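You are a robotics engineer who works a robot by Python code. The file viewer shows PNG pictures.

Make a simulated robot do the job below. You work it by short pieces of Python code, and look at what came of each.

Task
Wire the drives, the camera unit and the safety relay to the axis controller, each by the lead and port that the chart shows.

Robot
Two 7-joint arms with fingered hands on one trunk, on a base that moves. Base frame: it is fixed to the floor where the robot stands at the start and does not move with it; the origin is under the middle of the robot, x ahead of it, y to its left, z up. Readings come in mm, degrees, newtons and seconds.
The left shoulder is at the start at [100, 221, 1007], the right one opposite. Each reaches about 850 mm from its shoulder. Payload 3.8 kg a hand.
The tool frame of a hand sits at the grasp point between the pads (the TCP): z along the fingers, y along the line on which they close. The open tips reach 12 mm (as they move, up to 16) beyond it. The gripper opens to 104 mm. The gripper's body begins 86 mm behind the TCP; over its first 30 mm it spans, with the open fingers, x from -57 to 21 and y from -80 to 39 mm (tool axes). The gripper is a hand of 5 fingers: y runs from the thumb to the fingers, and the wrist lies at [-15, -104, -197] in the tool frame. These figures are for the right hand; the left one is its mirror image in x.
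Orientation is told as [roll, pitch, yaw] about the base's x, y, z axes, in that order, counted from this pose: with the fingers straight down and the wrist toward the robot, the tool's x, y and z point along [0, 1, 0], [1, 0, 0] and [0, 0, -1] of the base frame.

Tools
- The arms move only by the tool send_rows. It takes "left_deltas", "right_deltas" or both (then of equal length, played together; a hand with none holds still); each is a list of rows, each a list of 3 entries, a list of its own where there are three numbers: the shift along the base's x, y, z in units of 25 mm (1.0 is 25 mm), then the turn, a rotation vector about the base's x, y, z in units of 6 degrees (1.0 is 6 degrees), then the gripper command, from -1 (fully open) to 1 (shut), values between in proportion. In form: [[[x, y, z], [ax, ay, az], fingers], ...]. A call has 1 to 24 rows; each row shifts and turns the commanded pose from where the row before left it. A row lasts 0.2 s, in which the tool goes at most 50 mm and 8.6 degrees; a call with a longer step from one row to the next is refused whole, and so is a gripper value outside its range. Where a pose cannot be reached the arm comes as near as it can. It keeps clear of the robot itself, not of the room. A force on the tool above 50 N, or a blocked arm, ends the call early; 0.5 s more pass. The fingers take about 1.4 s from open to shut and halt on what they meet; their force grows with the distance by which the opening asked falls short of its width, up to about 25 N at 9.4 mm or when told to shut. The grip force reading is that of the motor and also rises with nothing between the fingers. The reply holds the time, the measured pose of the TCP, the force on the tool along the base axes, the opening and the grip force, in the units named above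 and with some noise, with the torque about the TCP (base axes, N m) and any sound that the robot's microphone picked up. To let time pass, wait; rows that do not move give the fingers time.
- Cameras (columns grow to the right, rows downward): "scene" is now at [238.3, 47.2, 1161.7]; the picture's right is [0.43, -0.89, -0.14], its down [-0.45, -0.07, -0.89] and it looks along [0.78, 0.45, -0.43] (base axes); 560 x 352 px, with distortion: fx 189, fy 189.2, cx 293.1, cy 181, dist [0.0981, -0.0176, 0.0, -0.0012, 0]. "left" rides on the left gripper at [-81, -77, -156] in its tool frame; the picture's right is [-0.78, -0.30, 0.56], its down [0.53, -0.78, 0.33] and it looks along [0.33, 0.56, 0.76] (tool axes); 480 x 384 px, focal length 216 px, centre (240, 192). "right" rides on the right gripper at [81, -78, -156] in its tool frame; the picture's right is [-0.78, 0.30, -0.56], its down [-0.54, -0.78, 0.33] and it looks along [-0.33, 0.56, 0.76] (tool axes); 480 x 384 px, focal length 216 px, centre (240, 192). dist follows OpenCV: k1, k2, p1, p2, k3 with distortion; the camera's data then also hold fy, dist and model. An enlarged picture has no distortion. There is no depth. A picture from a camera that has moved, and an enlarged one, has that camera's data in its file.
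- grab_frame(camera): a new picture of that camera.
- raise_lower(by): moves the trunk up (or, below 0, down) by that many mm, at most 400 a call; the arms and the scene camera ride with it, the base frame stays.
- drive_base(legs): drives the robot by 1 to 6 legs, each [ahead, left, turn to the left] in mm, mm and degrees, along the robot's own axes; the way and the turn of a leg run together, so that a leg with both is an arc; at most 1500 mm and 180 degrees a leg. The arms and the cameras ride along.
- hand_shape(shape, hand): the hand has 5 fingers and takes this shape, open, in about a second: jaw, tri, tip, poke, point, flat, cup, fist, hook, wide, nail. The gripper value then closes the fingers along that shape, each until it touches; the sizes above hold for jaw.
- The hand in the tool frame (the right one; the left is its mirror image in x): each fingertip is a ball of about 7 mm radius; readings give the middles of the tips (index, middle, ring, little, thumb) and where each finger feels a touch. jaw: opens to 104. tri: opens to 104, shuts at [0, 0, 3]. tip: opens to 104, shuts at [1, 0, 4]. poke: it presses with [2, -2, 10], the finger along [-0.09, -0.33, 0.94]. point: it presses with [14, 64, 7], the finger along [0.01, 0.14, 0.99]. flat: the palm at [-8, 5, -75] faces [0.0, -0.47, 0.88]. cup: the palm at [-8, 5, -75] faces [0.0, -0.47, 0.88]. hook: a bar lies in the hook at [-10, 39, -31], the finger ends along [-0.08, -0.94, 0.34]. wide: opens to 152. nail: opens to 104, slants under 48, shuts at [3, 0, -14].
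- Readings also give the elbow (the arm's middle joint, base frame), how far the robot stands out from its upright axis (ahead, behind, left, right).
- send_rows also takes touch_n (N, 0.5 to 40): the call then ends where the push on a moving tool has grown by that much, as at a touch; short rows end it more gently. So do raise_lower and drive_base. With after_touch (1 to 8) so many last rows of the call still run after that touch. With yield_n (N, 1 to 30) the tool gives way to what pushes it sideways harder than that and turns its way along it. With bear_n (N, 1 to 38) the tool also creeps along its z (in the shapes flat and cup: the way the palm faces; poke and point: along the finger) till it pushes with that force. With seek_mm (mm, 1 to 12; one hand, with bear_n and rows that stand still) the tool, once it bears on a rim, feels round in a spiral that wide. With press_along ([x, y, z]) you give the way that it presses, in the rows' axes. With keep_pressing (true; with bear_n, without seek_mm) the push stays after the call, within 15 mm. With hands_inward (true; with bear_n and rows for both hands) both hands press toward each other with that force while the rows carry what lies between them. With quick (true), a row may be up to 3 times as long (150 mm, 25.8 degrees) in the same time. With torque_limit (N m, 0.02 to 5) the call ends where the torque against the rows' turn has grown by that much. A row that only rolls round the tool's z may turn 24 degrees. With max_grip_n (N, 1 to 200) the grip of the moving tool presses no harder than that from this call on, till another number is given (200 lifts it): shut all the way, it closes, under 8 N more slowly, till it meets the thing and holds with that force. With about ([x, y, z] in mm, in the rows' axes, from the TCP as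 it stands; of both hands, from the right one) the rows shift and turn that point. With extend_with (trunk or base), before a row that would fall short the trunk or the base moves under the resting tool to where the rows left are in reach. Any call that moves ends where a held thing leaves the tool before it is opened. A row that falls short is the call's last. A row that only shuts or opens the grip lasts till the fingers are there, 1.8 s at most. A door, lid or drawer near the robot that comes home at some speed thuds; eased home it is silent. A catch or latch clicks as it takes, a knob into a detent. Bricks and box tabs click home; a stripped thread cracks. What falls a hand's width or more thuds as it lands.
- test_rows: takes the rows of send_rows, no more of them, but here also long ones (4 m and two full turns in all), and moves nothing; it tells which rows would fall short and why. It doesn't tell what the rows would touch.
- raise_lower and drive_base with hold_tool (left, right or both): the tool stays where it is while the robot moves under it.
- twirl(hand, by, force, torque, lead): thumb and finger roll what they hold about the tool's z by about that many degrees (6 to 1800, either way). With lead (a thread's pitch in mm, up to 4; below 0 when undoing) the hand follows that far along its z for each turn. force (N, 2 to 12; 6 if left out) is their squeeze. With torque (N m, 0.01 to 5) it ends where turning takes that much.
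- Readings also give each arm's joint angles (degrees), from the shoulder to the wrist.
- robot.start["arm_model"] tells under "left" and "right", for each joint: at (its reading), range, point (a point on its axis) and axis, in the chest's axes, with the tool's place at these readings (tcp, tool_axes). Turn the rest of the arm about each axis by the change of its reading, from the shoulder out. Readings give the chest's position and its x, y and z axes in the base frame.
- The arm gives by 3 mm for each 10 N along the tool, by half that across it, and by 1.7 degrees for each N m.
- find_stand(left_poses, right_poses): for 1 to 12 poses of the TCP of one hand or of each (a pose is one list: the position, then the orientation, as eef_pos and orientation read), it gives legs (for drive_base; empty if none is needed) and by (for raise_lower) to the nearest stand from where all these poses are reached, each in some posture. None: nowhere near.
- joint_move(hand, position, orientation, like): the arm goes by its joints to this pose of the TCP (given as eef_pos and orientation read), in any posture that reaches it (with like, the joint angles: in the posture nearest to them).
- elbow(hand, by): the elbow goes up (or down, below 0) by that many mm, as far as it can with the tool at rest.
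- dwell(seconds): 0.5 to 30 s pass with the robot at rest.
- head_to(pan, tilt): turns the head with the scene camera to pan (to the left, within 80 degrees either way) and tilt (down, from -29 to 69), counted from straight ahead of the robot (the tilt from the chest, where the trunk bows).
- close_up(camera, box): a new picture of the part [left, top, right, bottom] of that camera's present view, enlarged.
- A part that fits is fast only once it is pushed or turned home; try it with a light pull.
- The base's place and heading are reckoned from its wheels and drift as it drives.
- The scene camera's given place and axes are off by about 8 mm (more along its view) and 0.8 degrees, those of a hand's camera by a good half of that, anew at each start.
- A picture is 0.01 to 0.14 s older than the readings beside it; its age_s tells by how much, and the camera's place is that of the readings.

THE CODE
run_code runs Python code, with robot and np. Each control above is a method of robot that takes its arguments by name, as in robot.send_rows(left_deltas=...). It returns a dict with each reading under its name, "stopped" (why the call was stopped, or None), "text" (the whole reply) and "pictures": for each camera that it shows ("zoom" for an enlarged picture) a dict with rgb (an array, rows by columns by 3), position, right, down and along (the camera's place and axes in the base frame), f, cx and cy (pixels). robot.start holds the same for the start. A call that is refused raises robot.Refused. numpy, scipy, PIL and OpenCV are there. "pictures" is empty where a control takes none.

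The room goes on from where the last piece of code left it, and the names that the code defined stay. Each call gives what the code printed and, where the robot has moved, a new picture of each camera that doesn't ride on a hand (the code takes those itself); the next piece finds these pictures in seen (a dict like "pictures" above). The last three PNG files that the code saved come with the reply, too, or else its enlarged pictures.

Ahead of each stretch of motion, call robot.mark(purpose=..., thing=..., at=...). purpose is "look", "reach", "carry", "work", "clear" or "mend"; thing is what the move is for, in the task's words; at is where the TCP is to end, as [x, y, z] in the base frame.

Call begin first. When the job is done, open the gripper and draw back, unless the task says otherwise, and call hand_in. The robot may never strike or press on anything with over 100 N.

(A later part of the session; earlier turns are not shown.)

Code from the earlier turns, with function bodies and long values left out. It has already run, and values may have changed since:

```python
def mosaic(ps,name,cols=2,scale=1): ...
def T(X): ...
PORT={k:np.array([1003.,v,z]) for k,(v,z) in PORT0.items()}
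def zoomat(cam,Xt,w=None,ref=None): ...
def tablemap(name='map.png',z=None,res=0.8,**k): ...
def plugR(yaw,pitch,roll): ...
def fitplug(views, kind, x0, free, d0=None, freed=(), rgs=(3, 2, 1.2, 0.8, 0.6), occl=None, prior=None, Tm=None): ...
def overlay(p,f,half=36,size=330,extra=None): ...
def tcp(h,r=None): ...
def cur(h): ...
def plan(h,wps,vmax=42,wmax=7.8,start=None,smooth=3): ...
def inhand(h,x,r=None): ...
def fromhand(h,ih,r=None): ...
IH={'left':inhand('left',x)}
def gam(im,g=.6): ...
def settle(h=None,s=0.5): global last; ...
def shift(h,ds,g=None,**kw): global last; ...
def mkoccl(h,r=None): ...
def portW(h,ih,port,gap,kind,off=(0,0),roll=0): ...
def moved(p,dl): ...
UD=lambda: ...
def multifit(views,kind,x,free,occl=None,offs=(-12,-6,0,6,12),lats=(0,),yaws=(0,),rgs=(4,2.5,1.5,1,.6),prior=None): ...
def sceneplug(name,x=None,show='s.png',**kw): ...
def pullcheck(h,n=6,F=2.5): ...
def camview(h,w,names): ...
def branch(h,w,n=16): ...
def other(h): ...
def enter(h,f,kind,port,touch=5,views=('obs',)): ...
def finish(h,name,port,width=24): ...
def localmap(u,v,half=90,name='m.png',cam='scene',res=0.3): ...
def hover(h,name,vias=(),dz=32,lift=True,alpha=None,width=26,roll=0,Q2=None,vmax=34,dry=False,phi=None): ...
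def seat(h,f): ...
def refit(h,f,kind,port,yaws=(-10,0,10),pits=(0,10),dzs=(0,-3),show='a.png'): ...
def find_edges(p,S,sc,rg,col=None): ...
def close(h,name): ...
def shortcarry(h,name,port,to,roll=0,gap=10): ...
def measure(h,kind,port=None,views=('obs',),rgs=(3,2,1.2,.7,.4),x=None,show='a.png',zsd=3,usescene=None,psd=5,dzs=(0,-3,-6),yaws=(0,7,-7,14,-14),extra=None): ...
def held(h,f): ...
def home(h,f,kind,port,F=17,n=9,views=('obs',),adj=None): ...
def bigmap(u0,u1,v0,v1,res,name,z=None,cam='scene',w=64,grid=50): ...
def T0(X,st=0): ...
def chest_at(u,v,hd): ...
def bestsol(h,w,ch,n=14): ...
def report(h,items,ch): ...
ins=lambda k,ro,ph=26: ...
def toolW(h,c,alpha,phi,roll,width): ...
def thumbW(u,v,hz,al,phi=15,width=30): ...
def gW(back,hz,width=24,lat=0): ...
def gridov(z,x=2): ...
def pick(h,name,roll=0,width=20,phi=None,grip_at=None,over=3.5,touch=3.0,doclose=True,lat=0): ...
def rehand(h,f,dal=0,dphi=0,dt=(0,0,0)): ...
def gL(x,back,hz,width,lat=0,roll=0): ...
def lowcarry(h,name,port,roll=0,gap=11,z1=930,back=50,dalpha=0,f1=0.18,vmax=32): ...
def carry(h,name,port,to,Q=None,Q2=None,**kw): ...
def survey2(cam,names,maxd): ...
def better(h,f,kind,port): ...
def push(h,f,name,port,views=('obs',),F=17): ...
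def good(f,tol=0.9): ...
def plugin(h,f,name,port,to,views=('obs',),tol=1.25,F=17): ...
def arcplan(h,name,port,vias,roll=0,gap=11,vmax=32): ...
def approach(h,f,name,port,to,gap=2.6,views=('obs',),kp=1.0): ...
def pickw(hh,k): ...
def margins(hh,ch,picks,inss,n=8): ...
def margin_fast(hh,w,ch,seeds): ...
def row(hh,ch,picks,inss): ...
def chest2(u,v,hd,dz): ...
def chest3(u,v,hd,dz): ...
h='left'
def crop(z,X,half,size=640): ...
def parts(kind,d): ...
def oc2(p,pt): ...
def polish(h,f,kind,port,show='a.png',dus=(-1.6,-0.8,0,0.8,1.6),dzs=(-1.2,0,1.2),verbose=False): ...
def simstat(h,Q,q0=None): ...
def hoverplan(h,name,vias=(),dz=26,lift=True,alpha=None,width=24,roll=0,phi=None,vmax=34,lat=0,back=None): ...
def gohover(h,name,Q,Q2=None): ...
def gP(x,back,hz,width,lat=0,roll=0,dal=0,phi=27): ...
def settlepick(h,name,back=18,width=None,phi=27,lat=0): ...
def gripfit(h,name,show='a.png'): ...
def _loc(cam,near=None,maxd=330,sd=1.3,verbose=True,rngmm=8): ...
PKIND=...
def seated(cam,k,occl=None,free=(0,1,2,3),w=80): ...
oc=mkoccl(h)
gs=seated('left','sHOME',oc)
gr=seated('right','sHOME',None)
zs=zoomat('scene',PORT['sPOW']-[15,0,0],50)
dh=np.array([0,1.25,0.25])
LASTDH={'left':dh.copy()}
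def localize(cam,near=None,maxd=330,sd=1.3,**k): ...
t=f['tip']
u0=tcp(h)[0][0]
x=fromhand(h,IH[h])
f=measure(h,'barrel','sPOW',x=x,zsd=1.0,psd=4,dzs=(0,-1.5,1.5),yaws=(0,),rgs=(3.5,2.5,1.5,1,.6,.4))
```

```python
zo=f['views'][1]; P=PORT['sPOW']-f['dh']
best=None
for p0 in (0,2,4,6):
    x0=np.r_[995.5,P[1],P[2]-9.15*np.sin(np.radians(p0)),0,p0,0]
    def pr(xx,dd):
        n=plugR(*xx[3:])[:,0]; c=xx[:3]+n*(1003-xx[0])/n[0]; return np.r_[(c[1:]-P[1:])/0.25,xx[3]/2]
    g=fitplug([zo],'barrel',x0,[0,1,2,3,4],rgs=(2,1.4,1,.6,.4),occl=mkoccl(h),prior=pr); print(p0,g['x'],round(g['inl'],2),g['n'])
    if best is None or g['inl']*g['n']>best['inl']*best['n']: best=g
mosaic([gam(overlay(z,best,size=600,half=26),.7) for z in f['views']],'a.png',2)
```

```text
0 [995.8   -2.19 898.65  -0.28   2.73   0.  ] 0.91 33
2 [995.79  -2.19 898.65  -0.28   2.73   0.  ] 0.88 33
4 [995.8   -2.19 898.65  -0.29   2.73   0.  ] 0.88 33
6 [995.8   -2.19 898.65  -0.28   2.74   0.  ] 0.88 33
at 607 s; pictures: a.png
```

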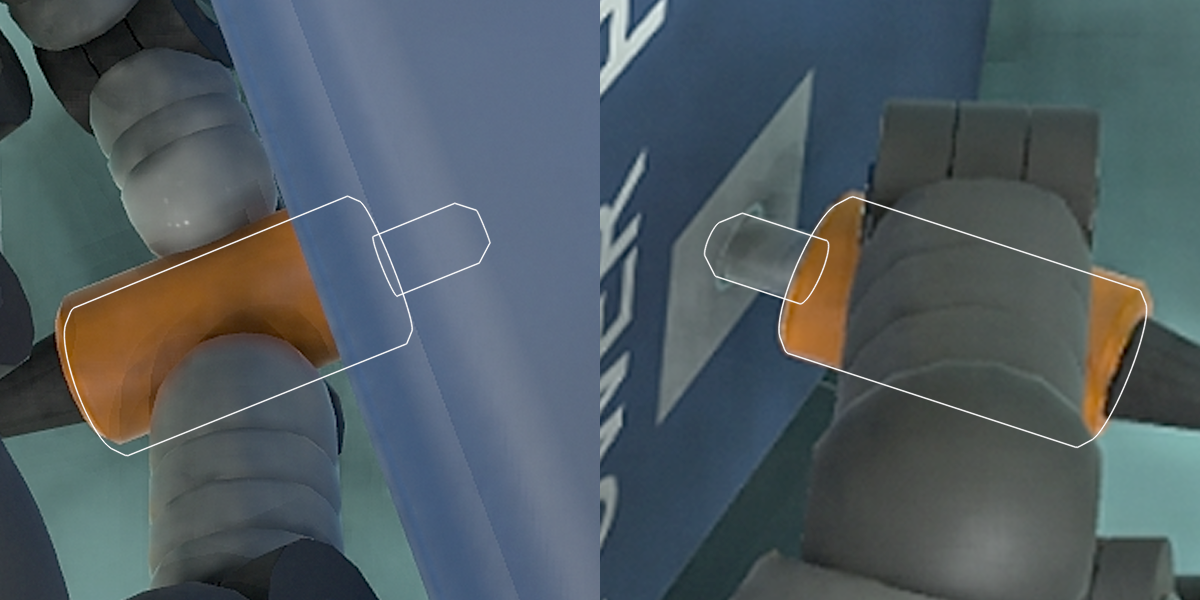

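```python
f['x']=best['x']
f=home(h,f,'barrel','sPOW',adj=(-0.2,0.9))
print(f['snap'])
if f['snap']: finish(h,'orange1','sPOW'); tablemap()
```

```text
t608.6 left tcp [992.3  -4.  886.8] a,phi,roll [  0.5  20.8 -11.6] F [-10.5   1.7  -1. ] w 5.6 gf 24.6 q [82, 23, -98, 42, 62, -84, 152] elb [ 670.  139. 1169.] | stop: None
   > left_mean force: [-9.71, -3.48, -2.43]
   > left_touch: [[-3.9, 5.1, -12.2], -, -, -, [-3.9, -7.7, -12.1]]
   > right_mean force: [0.04, 0.0, 0.23]
   > left joints allow a turn about the tool's z of: [210.0, -10.0]
   > heard: snap
left no port seen
right local shift [ 0.33 -0.79 -0.97] ['sBUS'] res 0.01
hand  [1002.3    -1.    899.21    0.      0.     -0.  ] inl nan 0
all   [1001.58   -3.1   899.72    4.87    1.34   -0.  ] inl 1.00 17 sd [0.46 1.27 1.   2.87 2.22]
TIP-PORT [ 7.69 -0.08  0.98] front -1.42
pinch behind front 11.7 axis off tips [ 0.19 -1.96 -1.13]
True
t611.0 left tcp [989.   -3.4 886.5] a,phi,roll [  0.4  20.6 -11.7] F [ 3.1 -1.2 -1.9] w 4.8 gf 24.1 q [83, 24, -98, 45, 61, -84, 153] elb [ 672.  146. 1170.] | stop: None
   > left_mean force: [1.21, -0.62, -2.09]
   > left_touch: [[-3.9, 4.1, -10.7], -, -, -, [-6.0, -8.2, -11.6]]
   > right_mean force: [-0.26, -0.02, 0.08]
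   > left joints allow a turn about the tool's z of: [210.0, -20.0]
pull: hand moved -3.3, force 3.1
t612.5 left tcp [988.9  -1.5 887.3] a,phi,roll [  0.5  20.8 -11.7] F [ 1.  -0.6 -1. ] w 25.0 gf 0.2 q [83, 24, -98, 45, 61, -85, 154] elb [ 673.  147. 1173.] | stop: None
   > left_mean force: [0.92, -0.17, -0.13]
   > right_mean force: [0.01, 0.09, -0.11]
   > left joints allow a turn about the tool's z of: [210.0, -20.0]
at 612 s; pictures: scene, a.png, map.png
```

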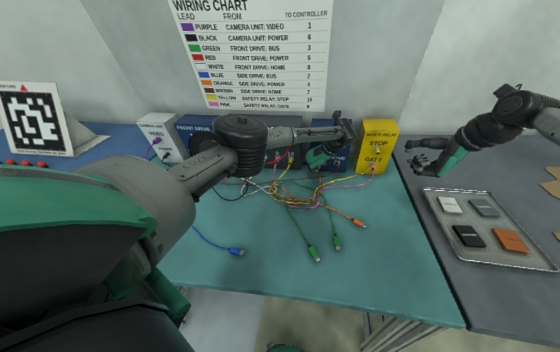

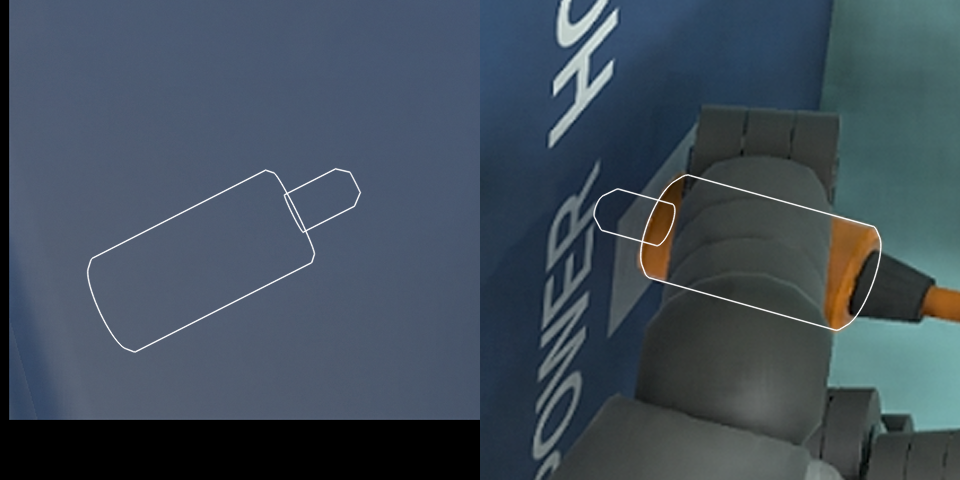

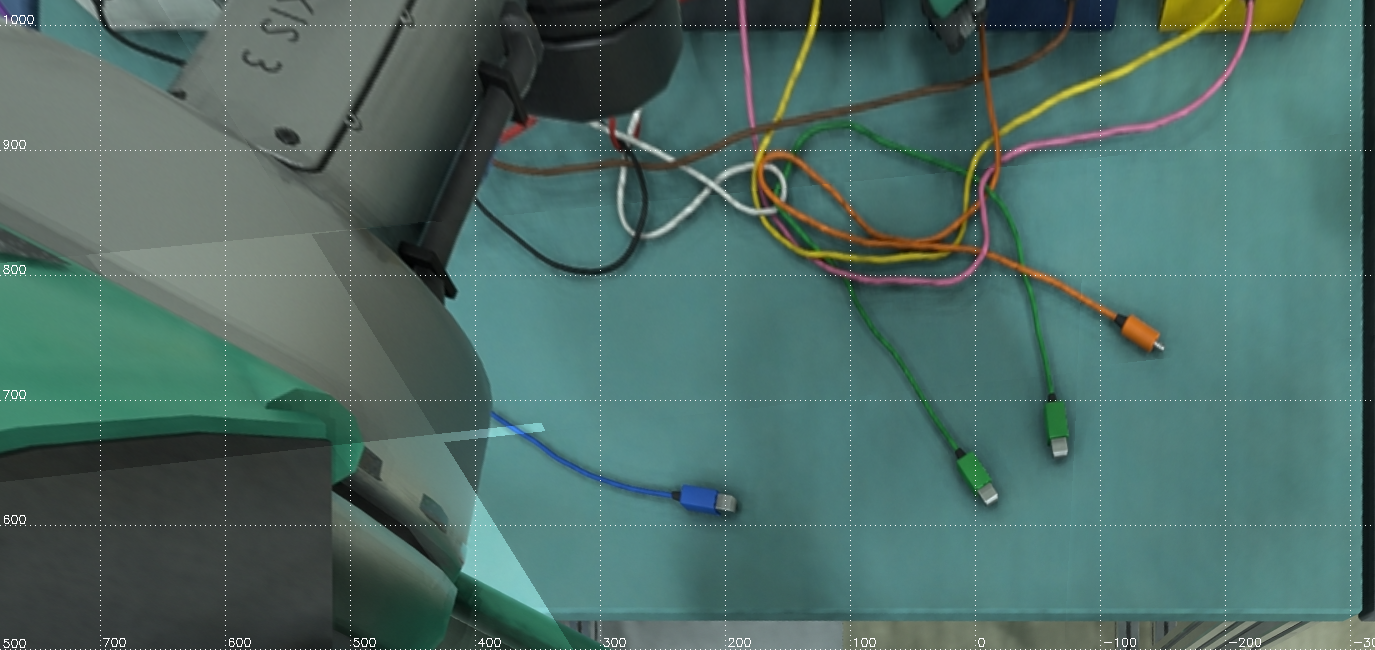

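```python
fb=sceneplug('orange2',(745,-141,-125),show=None,yaws=(-6,0,6),offs=(-5,0,5),lats=(-3,0,3))
Q=hoverplan(h,'orange2',[[890,-45,945,-30,24,-6,22]],alpha=-125,width=22,phi=29,dz=24); print(simstat(h,Q))
f=gohover(h,'orange2',Q)
if f is not None and f['inl']>0.85: f=pick(h,'orange2',width=22,phi=29,grip_at=17.5)
if f.get('held'):
    ro=-8; wp=portW(h,IH[h],'4',11,'barrel',roll=ro); c=cur(h); a=c.copy(); a[2]+=22; e=wp.copy(); e[0]-=14; e[2]+=6
    V=[[770,-95,915,-95,28,0,0],[895,130,985,-14,28,ro,0]]
    Q=plan(h,[a]+V+[e,wp],vmax=[8]+[26]*len(V)+[16,7]); print(wp,simstat(h,Q))
```

```text
orange2 scene [ 749.26 -138.59  856.7  -124.82] inl 0.64 122
{'n': 24, 'err': np.float64(0.5), 'j6': -16, 'step': 9, 'marg': 15, 'q': array([  93.,   52., -122.,  104.,   44.,  -17.,   88.])}
t618.2 left tcp [ 755.9 -129.   869.9] a,phi,roll [-125.1   29.1    0.1] F [-0.3  0.   0.7] w 23.7 gf 0.1 q [92, 52, -122, 104, 44, -17, 88] elb [ 662.  292. 1211.] | stop: None
   > left_mean force: [0.11, -0.05, -0.02]
   > right_mean force: [-0.22, 0.25, 0.02]
   > left joints allow a turn about the tool's z of: [360.0, -170.0]
orange2 hand [ 746.   -143.76  856.7  -124.14] inl 0.93 107
t621.2 left tcp [ 751.9 -133.6  845.7] a,phi,roll [-123.9   29.     0.2] F [0.  0.7 2. ] w 23.2 gf 0.2 q [84, 52, -116, 101, 37, -18, 91] elb [ 662.  284. 1184.] | stop: stopped in row 13 (left hand): the force on the tool changed by as much as was asked; the commanded pose now lies on the row's line, as far along as the tool got
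   > left_touch: [-, [10.5, 2.5, -23.5], -, -, -]
   > left joints allow a turn about the tool's z of: [130.0, -170.0]
   > stopped in row 13 (left hand): the force on the tool changed by as much as was asked; the commanded pose now lies on the row's line, as far along as the tool got
ball heights [ 8.84 10.04]
t623.6 left tcp [ 751.3 -134.6  843.3] a,phi,roll [-123.8   29.     0.1] F [ 0.2 -0.2  2.5] w 8.6 gf 13.1 q [84, 51, -116, 101, 37, -18, 92] elb [ 661.  288. 1186.] | stop: None
   > left_mean force: [-0.31, 0.21, 3.1]
   > left_touch: [[-2.7, 7.1, -12.5], -, -, -, [-3.5, -8.3, -14.7]]
   > right_mean force: [0.21, -0.16, 0.46]
   > left joints allow a turn about the tool's z of: [130.0, -170.0]
t624.1 left tcp [ 751.2 -134.8  843.3] a,phi,roll [-123.9   29.     0.1] F [-0.1  0.3  2.9] w 8.6 gf 13.2 q [84, 51, -116, 101, 37, -18, 92] elb [ 661.  288. 1186.] | stop: None
   > left_mean force: [0.43, -0.27, 2.34]
   > left_touch: [[-3.2, 6.3, -13.6], -, -, -, [-2.4, -9.1, -14.6]]
   > right_mean force: [0.31, 0.1, 0.17]
ball heights [7.1  9.04]
grip [ 742.82 -141.91  857.23 -127.45    1.43    0.  ] inl 0.90 81 in hand [-16.    -2.97  -7.06] yaw rel -3.5
pinch behind front 15.1 axis off tips [-0.8   0.58 -1.12]
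[-3.5, 9.8, -13.7] [-2.9, -11.9, -16.3]
[971.77 169.37 970.36   3.57  27.06  -7.94   0.  ] {'n': 27, 'err': np.float64(0.3), 'j6': -18, 'step': 8, 'marg': 13, 'q': array([ 86.,  59., -93.,  83.,  52., -94., 158.])}
at 624 s; pictures: scene, a.png
```

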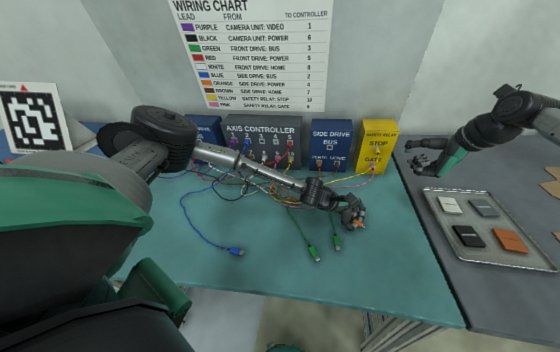

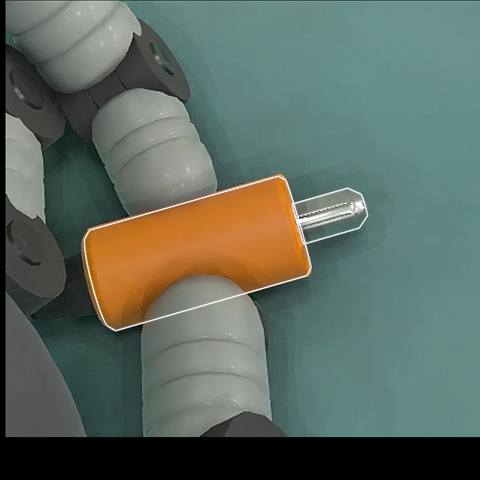

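```python
QR=plan('right',[np.array([868,-70,1030,0,28,62,24.])],vmax=16); QR=np.r_[[QR[0]]*max(len(Q)-len(QR),0),QR]
if carry(h,'orange2','4','axis controller port 4',Q=Q,Q2=QR,roll=ro):
    f=measure(h,'barrel','4',dzs=(0,-3,-6,3)); f=refit(h,f,'barrel','4',yaws=(0,),pits=(0,3,6),dzs=(-1.5,0,1.5))
```

```text
t630.5 left tcp [972.8 170.7 968.8] a,phi,roll [ 3.6 26.9 -8.1] F [ 1.  -0.6  0. ] w 8.1 gf 5.9 q [87, 59, -93, 83, 52, -94, 158] elb [ 650.  319. 1205.] | stop: None
   > left_mean force: [0.16, -0.37, -0.33]
   > left_touch: [[-4.4, 6.4, -13.9], -, -, -, [-2.8, -8.3, -15.1]]
   > right_mean force: [-0.13, -0.35, -0.01]
   > left joints allow a turn about the tool's z of: [130.0, -30.0]
   > right joints allow a turn about the tool's z of: [20.0, -160.0]
t630.5 right tcp [ 868.   -71.1 1029.7] a,phi,roll [-0.3 27.7 62.2] F [0.4 0.3 0.1] w 23.6 gf 0.1 q [86, -2, -82, 55, 87, -63, 139] elb [ 460. -304. 1196.] | stop: None
   > left_mean force: [0.16, -0.37, -0.33]
   > left_touch: [[-4.4, 6.4, -13.9], -, -, -, [-2.8, -8.3, -15.1]]
   > right_mean force: [-0.13, -0.35, -0.01]
   > left joints allow a turn about the tool's z of: [130.0, -30.0]
   > right joints allow a turn about the tool's z of: [20.0, -160.0]
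left local shift [0.32 1.23 1.58] ['4', '3'] res 0.02
right local shift [-0.86 -0.28 -1.55] ['4', '3'] res 0.06
hand  [984.46 171.06 982.4    4.67  -0.5   -8.31] inl 0.96 83
all   [984.21 171.11 982.24   2.45   6.4   -8.31] inl 0.87 144 sd [0.06 0.06 0.07 0.32 0.69]
TIP-PORT [-9.39  3.73  0.63] front -18.48
pinch behind front 14.9 axis off tips [ 0.31 -0.02 -2.75]
refit [984.24 171.12 982.23   2.27   6.89  -8.31] inl 0.91 140 TIP-PORT [-9.37  3.7   0.7 ]
at 631 s; pictures: scene, a.png
```

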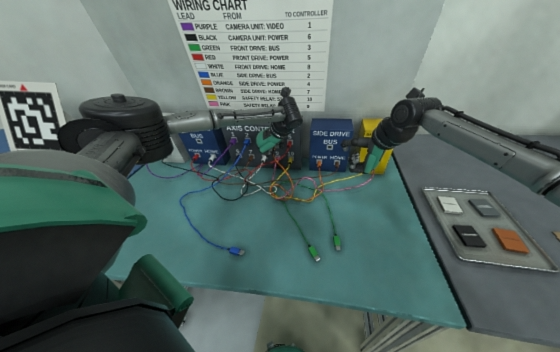

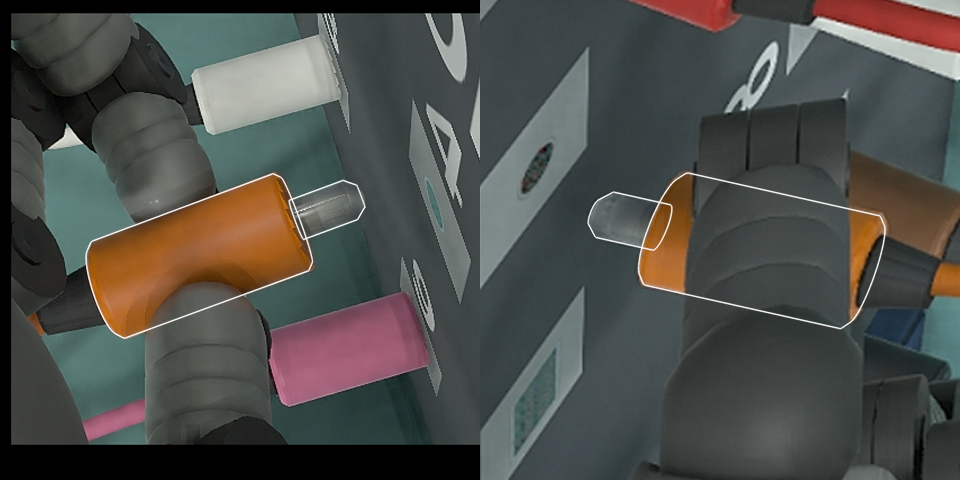

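```python
f=approach(h,f,'orange2','4','axis controller port 4',gap=3.0,kp=0.55)
f=refit(h,f,'barrel','4',yaws=(0,),pits=(-3,0,3),dzs=(-1.5,0,1.5))
```

```text
step [ 5.44 -2.89  0.69 -1.73 -3.83  0.1   0.  ]
t632.9 left tcp [977.3 168.5 970.3] a,phi,roll [ 2.  23.2 -7.8] F [-0.7 -0.3  0.1] w 8.5 gf 5.9 q [87, 58, -92, 79, 54, -94, 152] elb [ 652.  310. 1208.] | stop: None
   > left_mean force: [0.23, -0.42, -0.36]
   > left_touch: [[-2.8, 6.3, -14.0], -, -, -, [-3.6, -8.9, -15.2]]
   > right_mean force: [-0.02, -0.01, -0.11]
   > left joints allow a turn about the tool's z of: [120.0, -40.0]
left local shift [1.07 1.12 0.51] ['4', '3'] res 0.03
right local shift [-0.85 -0.24 -1.6 ] ['4', '3'] res 0.07
hand  [989.71 169.2  984.97   2.8    4.14  -8.11] inl 1.00 83
all   [989.72 169.6  983.65   3.     3.22  -8.11] inl 0.90 133 sd [0.06 0.06 0.07 0.35 0.6 ]
TIP-PORT [-3.09  2.2   0.46] front -12.21
pinch behind front 15.1 axis off tips [ 0.14 -0.11 -2.33]
refit [989.67 169.65 983.48   2.4    4.97  -8.11] inl 0.87 135 TIP-PORT [-3.16  2.15  0.57]
at 634 s; pictures: scene, a.png
```

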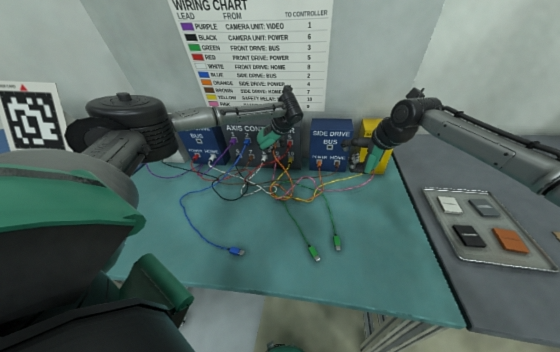

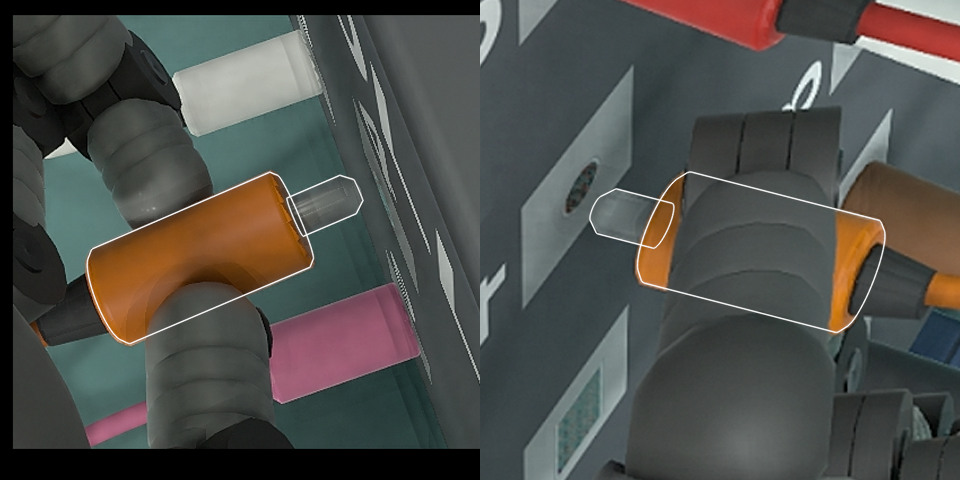

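```python
f=approach(h,f,'orange2','4','axis controller port 4',gap=2.2,kp=0.0)
f=better(h,f,'barrel','4')
if f['inl']>0.8 and np.hypot(*f['tip'][1:])<1.25:
    f=enter(h,f,'barrel','4',touch=3); f=better(h,f,'barrel','4')
```

```text
step [ 0.91 -1.25 -0.57 -2.4  -0.   -0.    0.  ]
t635.0 left tcp [979.3 165.2 968.8] a,phi,roll [-0.6 23.1 -7.9] F [0.3 0.3 0.1] w 8.2 gf 5.5 q [87, 58, -92, 80, 54, -92, 150] elb [ 653.  315. 1210.] | stop: None
   > left_mean force: [0.22, -0.11, -0.12]
   > left_touch: [[-3.8, 6.4, -14.8], -, -, -, [-3.2, -7.8, -15.0]]
   > right_mean force: [-0.04, -0.12, -0.21]
   > left joints allow a turn about the tool's z of: [120.0, -50.0]
left local shift [-0.44  0.72  0.38] ['4', '3'] res 0.02
right local shift [-0.84 -0.2  -1.62] ['4', '3'] res 0.07
hand  [992.45 166.65 984.03   0.3    5.18  -8.21] inl 0.99 76
all   [992.48 167.01 982.87   0.61   4.18  -8.21] inl 0.94 124 sd [0.07 0.06 0.07 0.33 0.66]
TIP-PORT [-1.83 -1.17 -0.29] front -10.96
pinch behind front 15.1 axis off tips [ 0.1   1.24 -1.55]
t638.9 left tcp [984.  167.6 969.4] a,phi,roll [-0.6 23.1 -7.9] F [-0.4  0.   0. ] w 8.2 gf 10.5 q [87, 58, -92, 79, 54, -92, 149] elb [ 654.  312. 1208.] | stop: stopped in row 7 (left hand): the force on the tool changed by as much as was asked; the commanded pose now lies on the row's line, as far along as the tool got
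   > left_touch: [[-3.5, 5.9, -14.0], -, -, -, [-2.1, -8.0, -15.0]]
   > left joints allow a turn about the tool's z of: [120.0, -50.0]
   > stopped in row 7 (left hand): the force on the tool changed by as much as was asked; the commanded pose now lies on the row's line, as far along as the tool got
hand went in by 1.9 mean F [-1.4  0.3 -0.8]
left local shift [ 0.86  1.46 -0.46] ['4', '3'] res 0.03
right local shift [-0.78 -0.4  -1.61] ['4', '3'] res 0.06
hand  [994.35 167.47 983.94   0.13   4.24  -8.21] inl 0.87 63
all   [995.28 167.48 983.86   0.45   4.45  -8.21] inl 0.96 98 sd [0.08 0.07 0.08 0.36 0.79]
TIP-PORT [ 2.25  0.01 -0.1 ] front -6.87
pinch behind front 14.3 axis off tips [ 0.07  0.67 -0.94]
at 639 s; pictures: scene, a.png
```

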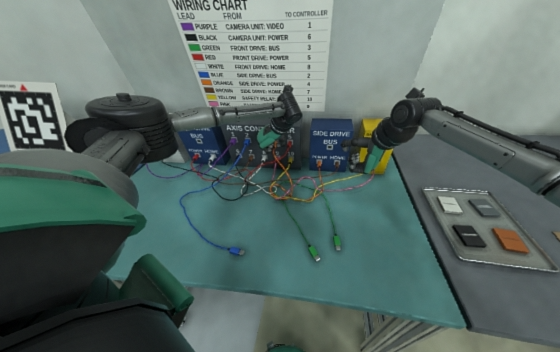

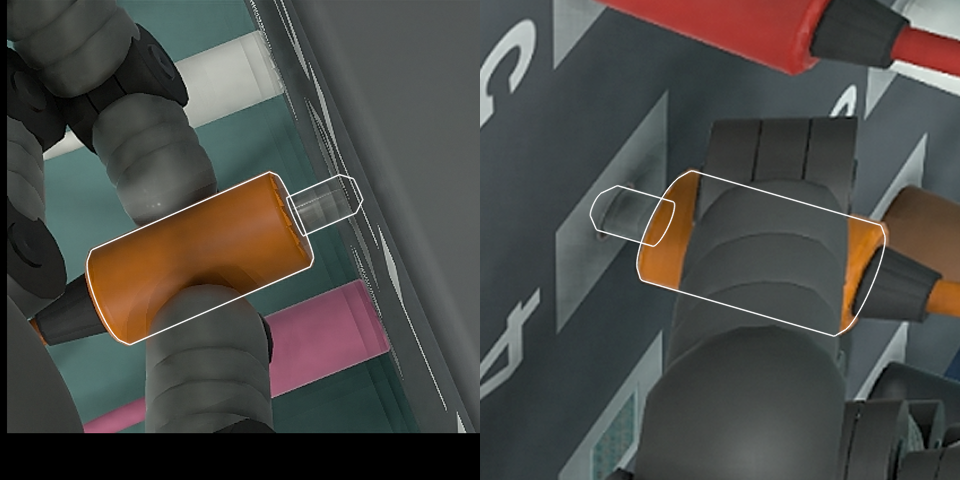

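```python
f=home(h,f,'barrel','4',adj=(0.1,1.9))
print(f['snap'])
if f['snap']: finish(h,'orange2','4',width=20); tablemap()
```

```text
t641.6 left tcp [992.  167.4 971.5] a,phi,roll [-0.5 23.2 -7.9] F [-9.2  1.6 -0.5] w 7.7 gf 25.4 q [87, 56, -92, 76, 54, -91, 148] elb [ 656.  304. 1206.] | stop: None
   > left_mean force: [-10.18, -1.74, -1.29]
   > left_touch: [[-3.4, 6.2, -13.9], -, -, -, [-2.7, -8.1, -15.6]]
   > right_mean force: [0.0, -0.02, 0.0]
   > left joints allow a turn about the tool's z of: [110.0, -60.0]
   > heard: snap
left no port seen
right local shift [-0.24 -0.25 -0.35] ['sBUS'] res 0.00
hand  [1001.36  168.37  984.62   -3.84    0.29   -8.22] inl 0.74 35
all   [1002.3   168.33  984.36   -4.27    0.77   -8.22] inl 0.87 55 sd [0.11 0.13 0.14 0.51 0.62]
TIP-PORT [ 9.28  0.11 -0.19] front 0.15
pinch behind front 14.0 axis off tips [ 0.09  0.88 -2.14]
True
t644.0 left tcp [989.  167.5 970.2] a,phi,roll [-0.7 23.  -7.7] F [ 1.5 -1.5 -1.1] w 7.2 gf 24.7 q [87, 57, -92, 77, 53, -92, 148] elb [ 655.  307. 1207.] | stop: None
   > left_mean force: [0.38, 0.17, -0.81]
   > left_touch: [[-3.4, 6.0, -13.1], -, -, -, [-3.9, -8.4, -14.4]]
   > right_mean force: [0.13, -0.16, 0.01]
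   > left joints allow a turn about the tool's z of: [110.0, -50.0]
pull: hand moved -2.9, force 1.5
t645.5 left tcp [988.2 168.1 971. ] a,phi,roll [-0.6 23.1 -7.8] F [ 0.4  0.5 -0.4] w 20.3 gf 0.1 q [87, 57, -92, 77, 53, -92, 148] elb [ 654.  308. 1208.] | stop: None
   > left_mean force: [1.06, -0.31, -0.09]
   > right_mean force: [-0.12, 0.04, 0.0]
   > left joints allow a turn about the tool's z of: [110.0, -50.0]
at 646 s; pictures: scene, a.png, map.png
```

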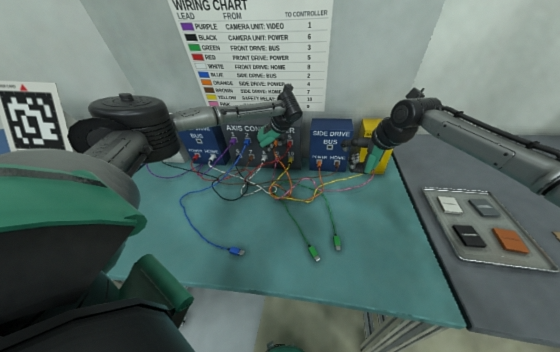

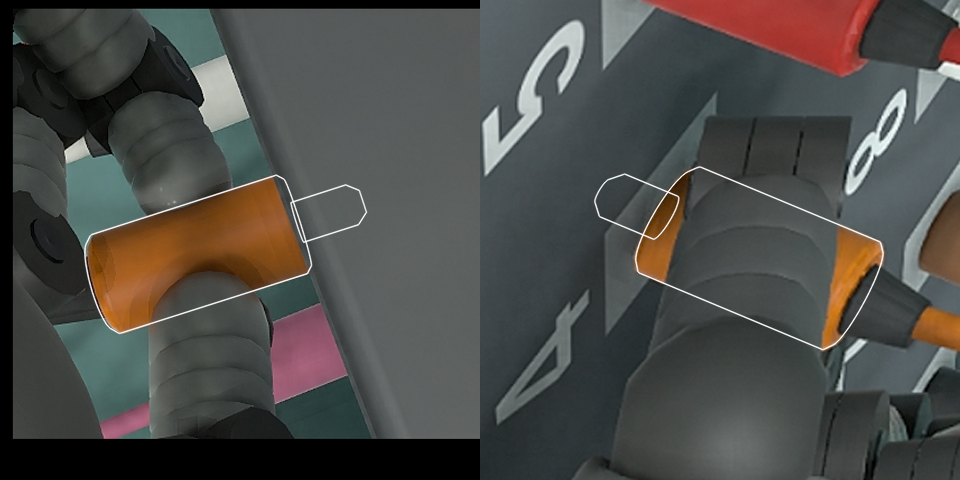

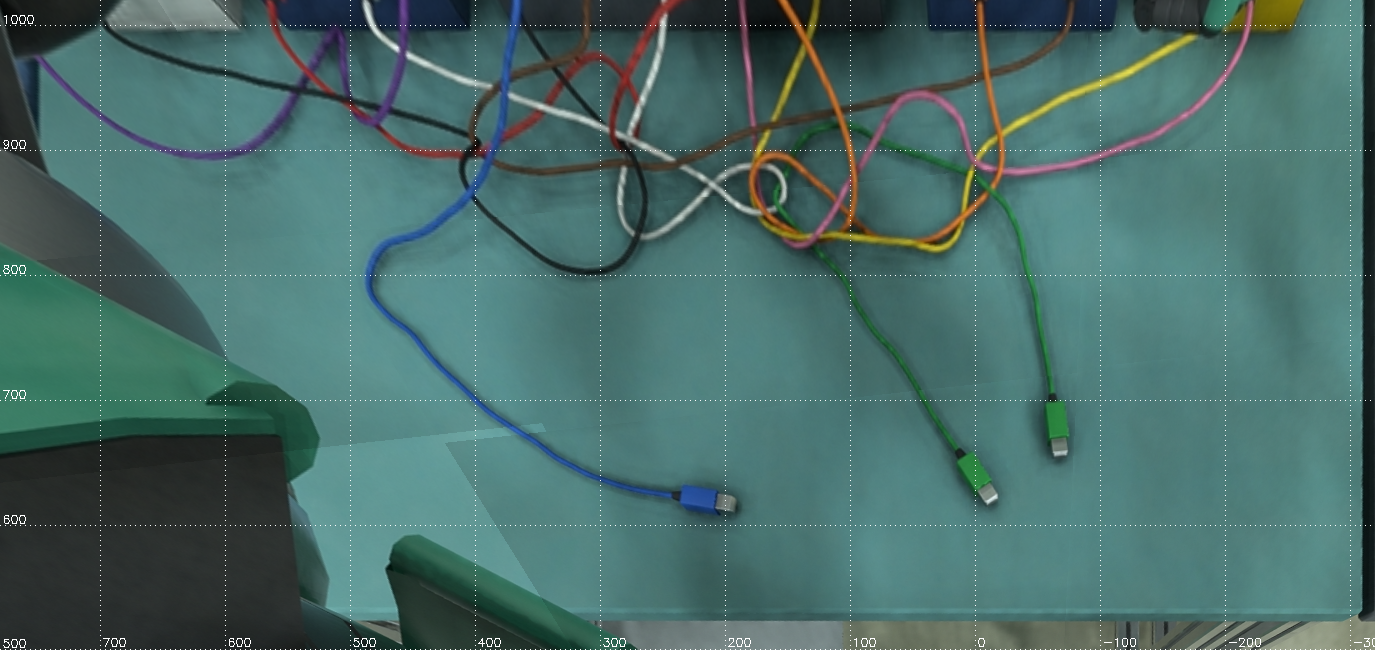

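```python
fb=sceneplug('green2',(672,-66,-172),show=None,yaws=(-6,0,6),offs=(-5,0,5),lats=(-3,0,3))
for V in ([[850,90,965,-60,27,-14,24]],[[860,100,970,-55,27,-18,24],[760,10,925,-120,27,-20,24]]):
    Q=hoverplan(h,'green2',V,alpha=-172,width=24,phi=28,dz=24,back=18); print(simstat(h,Q))
```

```text
green2 scene [ 667.86  -66.04  856.5  -173.07] inl 0.66 157
{'n': 30, 'err': np.float64(0.4), 'j6': -32, 'step': 13, 'marg': 21, 'q': array([ 72.,  60., -94.,  98., 121., -44., -32.])}
{'n': 31, 'err': np.float64(0.4), 'j6': -43, 'step': 10, 'marg': 21, 'q': array([ 69.,  60., -91.,  98., 119., -45., -30.])}
at 646 s; pictures: 3379_zoom.png
```

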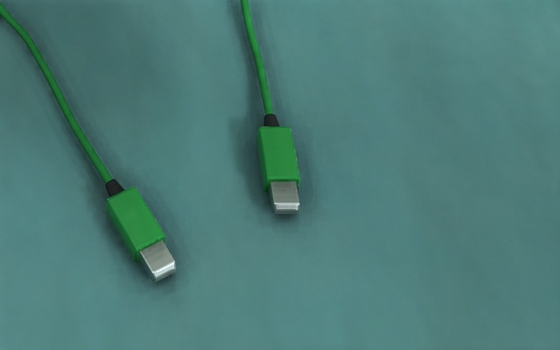

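```python
Q=hoverplan(h,'green2',[[850,90,965,-60,27,-14,24]],alpha=-172,width=24,phi=28,dz=24,back=18)
f=gohover(h,'green2',Q)
if f is not None and f['inl']>0.8: f=pick(h,'green2',width=24,phi=28,grip_at=18.5)
if f.get('held'):
    wp=portW(h,IH[h],'3',11,'bus'); c=cur(h); a=c.copy(); a[2]+=22; e=wp.copy(); e[0]-=14; e[2]+=8
    for V in ([[720,-20,915,-135,28,-10,0],[830,130,960,-60,28,-14,0],[915,212,985,-8,28,-2,0]],[[720,-20,915,-135,28,-18,0],[830,130,960,-60,28,-18,0],[915,212,985,-8,28,-2,0]]):
        Q=plan(h,[a]+V+[e,wp],vmax=[8]+[26]*len(V)+[16,7]); print(wp,simstat(h,Q))
```

```text
t652.9 left tcp [680.7 -65.  869.7] a,phi,roll [-172.9   28.1   -0.1] F [0.3 0.8 0.5] w 22.9 gf 0.0 q [71, 59, -93, 98, 121, -44, -31] elb [ 636.  322. 1158.] | stop: None
   > left_mean force: [0.15, -0.05, -0.17]
   > right_mean force: [-0.52, 0.08, -0.17]
   > left joints allow a turn about the tool's z of: [80.0, -160.0]
green2 hand [ 669.56  -65.09  856.5  -172.77] inl 0.86 126
t656.1 left tcp [683.2 -63.5 844.7] a,phi,roll [-172.9   28.1   -0.1] F [-0.2  0.3  2.1] w 23.6 gf 0.1 q [68, 58, -93, 94, 122, -44, -35] elb [ 635.  318. 1147.] | stop: stopped in row 13 (left hand): the force on the tool changed by as much as was asked; the commanded pose now lies on the row's line, as far along as the tool got
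   > left_touch: [[3.2, 20.8, -7.8], -, -, -, [2.1, -22.1, -6.8]]
   > left joints allow a turn about the tool's z of: [90.0, -150.0]
   > stopped in row 13 (left hand): the force on the tool changed by as much as was asked; the commanded pose now lies on the row's line, as far along as the tool got
ball heights [8.35 9.05]
t657.8 left tcp [682.4 -63.9 843.9] a,phi,roll [-172.9   28.1    0. ] F [-0.9  0.   2.3] w 11.4 gf 13.4 q [67, 58, -93, 94, 122, -44, -35] elb [ 635.  318. 1147.] | stop: None
   > left_mean force: [0.42, 0.17, 1.93]
   > left_touch: [[-2.8, 9.0, -11.1], -, -, -, [-3.0, -9.1, -13.5]]
   > right_mean force: [-0.07, -0.27, -0.28]
   > left joints allow a turn about the tool's z of: [90.0, -160.0]
t658.3 left tcp [681.9 -64.  844. ] a,phi,roll [-172.9   28.1    0. ] F [-1.6  0.9  3.4] w 11.2 gf 13.2 q [67, 58, -93, 94, 122, -44, -35] elb [ 635.  318. 1147.] | stop: None
   > left_mean force: [0.05, -0.33, 2.37]
   > left_touch: [[-1.8, 9.3, -9.5], -, -, -, [-2.8, -8.1, -13.4]]
   > right_mean force: [-0.52, 0.39, -0.24]
ball heights [ 7.85 10.  ]
grip [ 667.79  -61.74  856.47 -176.03    0.04   -0.01] inl 0.88 103 in hand [-17.96  -3.96  -4.55] yaw rel -3.1
pinch behind front 17.4 axis off tips [-0.16  2.22 -2.37]
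[-3.9, 12.3, -13.5] [-3.8, -13.9, -16.0]
[965.4  227.22 971.75   3.12  28.06   0.02   0.  ] {'n': 33, 'err': np.float64(0.3), 'j6': -36, 'step': 12, 'marg': 16, 'q': array([ 87.,  65., -96.,  87.,  46., -96., 155.])}
[965.4  227.22 971.75   3.12  28.06   0.02   0.  ] {'n': 33, 'err': np.float64(0.3), 'j6': -41, 'step': 12, 'marg': 16, 'q': array([ 89.,  65., -98.,  87.,  47., -95., 156.])}
at 658 s; pictures: scene, a.png
```

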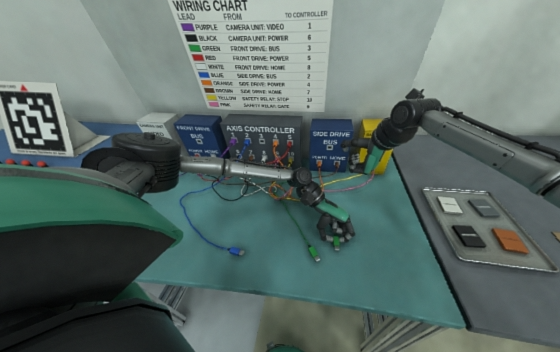

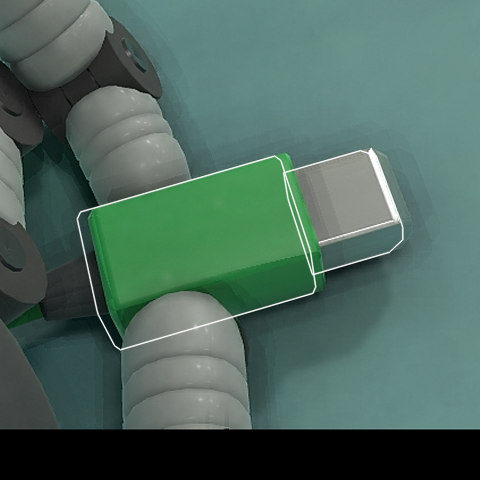

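```python
x=f['x'].copy(); zh=zoomat(h,x[:3],90)
g=multifit([zh],'bus',x,[0,1,2,3,4,5],occl=mkoccl(h),offs=(1.2,1.7,2.2),rgs=(1,.7,.5,.4),prior=lambda xx,dd:np.r_[xx[4]/3,xx[5]/3,(xx[2]-x[2])/0.5]); print(g['x'],g['inl'],g['n']); IH[h]=inhand(h,g['x']); seat(h,g)
wp=portW(h,IH[h],'3',11,'bus'); e=wp.copy(); e[0]-=14; e[2]+=8
V=[[720,-20,915,-135,28,-10,0],[830,130,960,-60,28,-14,0],[915,212,985,-8,28,-2,0]]
Q=plan(h,[a]+V+[e,wp],vmax=[8]+[26]*len(V)+[16,7])
if carry(h,'green2','3','axis controller port 3',Q=Q):
    f=measure(h,'bus','3',dzs=(0,-3,-6,3))
```

```text
[ 666.41  -61.74  856.65 -175.73   -0.49    0.35] 0.9913793103448276 116
pinch behind front 18.8 axis off tips [-0.16  2.41 -2.02]
t665.6 left tcp [965.7 228.8 969.4] a,phi,roll [ 2.6 28.3 -0.3] F [-0.1 -1.2  0.2] w 11.0 gf 5.9 q [86, 65, -95, 87, 46, -95, 155] elb [ 634.  347. 1208.] | stop: None
   > left_mean force: [-0.41, -0.62, -0.19]
   > left_touch: [[-3.9, 7.5, -14.4], -, -, -, [-3.3, -8.9, -15.4]]
   > right_mean force: [-0.23, -0.32, 0.01]
   > left joints allow a turn about the tool's z of: [120.0, -30.0]
left local shift [0.12 1.86 0.73] ['3'] res 0.01
right local shift [ 1.21 -0.6  -1.24] ['3', 'sBUS'] res 0.21
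hand  [982.36 226.27 985.26   3.97   3.32  -1.83] inl 0.88 122
all   [982.69 227.24 983.26   4.09   4.3   -3.25] inl 0.89 235 sd [0.05 0.06 0.05 0.36 0.31 0.44]
TIP-PORT [-7.55  6.01  0.73] front -20.18
pinch behind front 21.2 axis off tips [ 0.28 -1.64 -2.19]
at 666 s; pictures: scene, a.png
```

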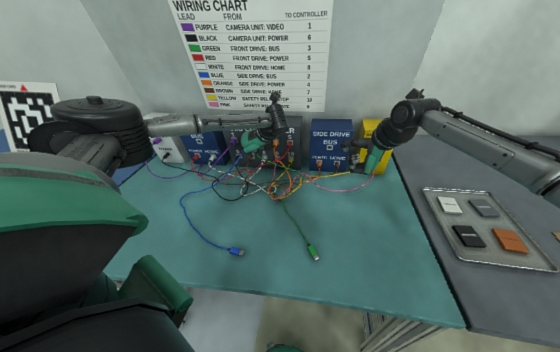

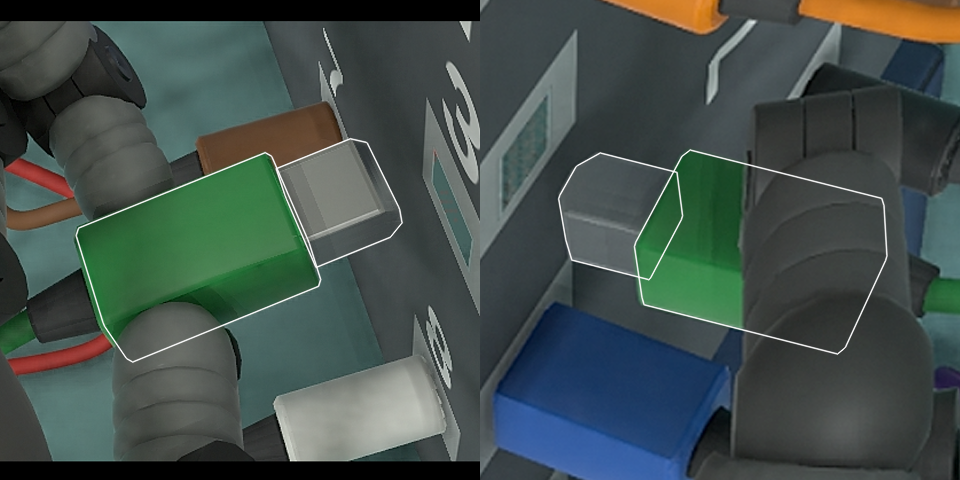

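```python
f['x'][5]+=1.0
f=plugin(h,f,'green2','3','axis controller port 3')
print(f.get('done'))
if f.get('done'): finish(h,'green2','3',width=18.5); tablemap()
```

```text
step [ 4.25 -3.41  1.64 -4.07 -4.36  2.14  0.  ]
t667.9 left tcp [970.4 225.2 972.2] a,phi,roll [-1.  24.   2.1] F [ 0.4 -1.2 -0.4] w 11.0 gf 5.8 q [87, 64, -95, 85, 46, -95, 148] elb [ 641.  339. 1209.] | stop: None
   > left_mean force: [-0.07, -0.26, -0.45]
   > left_touch: [[-3.3, 6.7, -14.0], -, -, -, [-3.4, -8.4, -14.5]]
   > right_mean force: [-0.12, -0.53, 0.07]
   > left joints allow a turn about the tool's z of: [110.0, -50.0]
left local shift [1.05 0.11 0.19] ['3'] res 0.01
right local shift [ 1.23 -0.7  -1.38] ['3', 'sBUS'] res 0.18
hand  [987.41 223.75 985.48   0.38  -0.05  -0.2 ] inl 0.82 120
all   [987.52 224.38 984.26   0.17   0.82  -1.  ] inl 0.80 228 sd [0.07 0.06 0.05 0.41 0.37 0.46]
TIP-PORT [-1.73  0.53  0.43] front -14.43
pinch behind front 20.3 axis off tips [ 0.04  0.91 -2.91]
refit [987.53 224.38 984.26   0.2    0.82  -1.06] inl 0.79 227 TIP-PORT [-1.72  0.54  0.43]
t670.6 left tcp [978.1 224.2 971.2] a,phi,roll [-1.  24.2  1.9] F [ 0.4 -1.1 -0.3] w 10.8 gf 13.3 q [87, 62, -95, 82, 46, -95, 147] elb [ 642.  336. 1206.] | stop: stopped in row 11 (left hand): the force on the tool changed by as much as was asked; the commanded pose now lies on the row's line, as far along as the tool got
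   > left_touch: [[-2.9, 7.4, -11.6], -, -, -, [-3.0, -9.1, -12.6]]
   > left joints allow a turn about the tool's z of: [110.0, -50.0]
   > stopped in row 11 (left hand): the force on the tool changed by as much as was asked; the commanded pose now lies on the row's line, as far along as the tool got
hand went in by 5.7 mean F [-0.04 -0.15  0.3 ]
left local shift [0.   0.74 0.37] ['3'] res 0.00
right local shift [ 1.2  -0.51 -1.31] ['3', 'sBUS'] res 0.19
hand  [995.71 223.02 983.43   0.67   1.39  -1.94] inl 0.94 69
all   [995.77 222.87 983.7    0.88   0.97  -1.07] inl 0.92 124 sd [0.1  0.07 0.06 0.55 0.54 0.52]
TIP-PORT [ 5.47 -0.2   0.08] front -7.23
pinch behind front 21.2 axis off tips [ 0.04 -0.26 -2.35]
t673.2 left tcp [987.1 225.2 972.1] a,phi,roll [-1.  23.9  2.1] F [-8.6  0.4 -1.2] w 9.8 gf 24.8 q [86, 61, -95, 79, 46, -94, 145] elb [ 647.  326. 1207.] | stop: None
   > left_mean force: [-9.7, -2.72, -0.81]
   > left_touch: [[-2.1, 7.5, -10.4], -, -, -, [-1.6, -9.1, -12.0]]
   > right_mean force: [0.11, 0.0, -0.04]
   > left joints allow a turn about the tool's z of: [110.0, -60.0]
   > heard: snap
left no port seen
right local shift [ 0.7  -1.22 -0.37] ['sBUS'] res 0.01
hand  [1001.66  222.46  984.08   -1.55   -0.28   -0.61] inl 0.95 42
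all   [1001.8   222.29  984.41   -1.69    0.1    -0.27] inl 0.92 77 sd [0.11 0.12 0.13 0.86 1.26 0.63]
TIP-PORT [11.5  -1.35  0.6 ] front -1.2
pinch behind front 18.2 axis off tips [-0.02 -0.61 -1.09]
True
t675.6 left tcp [985.4 223.9 971.6] a,phi,roll [-1.2 23.9  2. ] F [ 2.8 -2.  -0.6] w 9.0 gf 24.9 q [86, 61, -94, 80, 46, -94, 146] elb [ 644.  329. 1209.] | stop: None
   > left_mean force: [0.4, -0.23, -0.81]
   > left_touch: [[-4.0, 6.1, -10.5], -, -, -, [-3.3, -9.3, -11.7]]
   > right_mean force: [0.29, -0.06, 0.03]
   > left joints allow a turn about the tool's z of: [110.0, -50.0]
pull: hand moved -1.7, force 2.8
t676.9 left tcp [984.6 225.1 971.1] a,phi,roll [-1.1 24.1  1.9] F [-0.6 -0.2 -0.1] w 18.2 gf 0.1 q [86, 62, -94, 80, 46, -94, 146] elb [ 644.  329. 1209.] | stop: None
   > left_mean force: [0.5, -0.08, -0.51]
   > right_mean force: [0.03, -0.05, -0.26]
   > left joints allow a turn about the tool's z of: [110.0, -50.0]
at 677 s; pictures: scene, a.png, map.png
```

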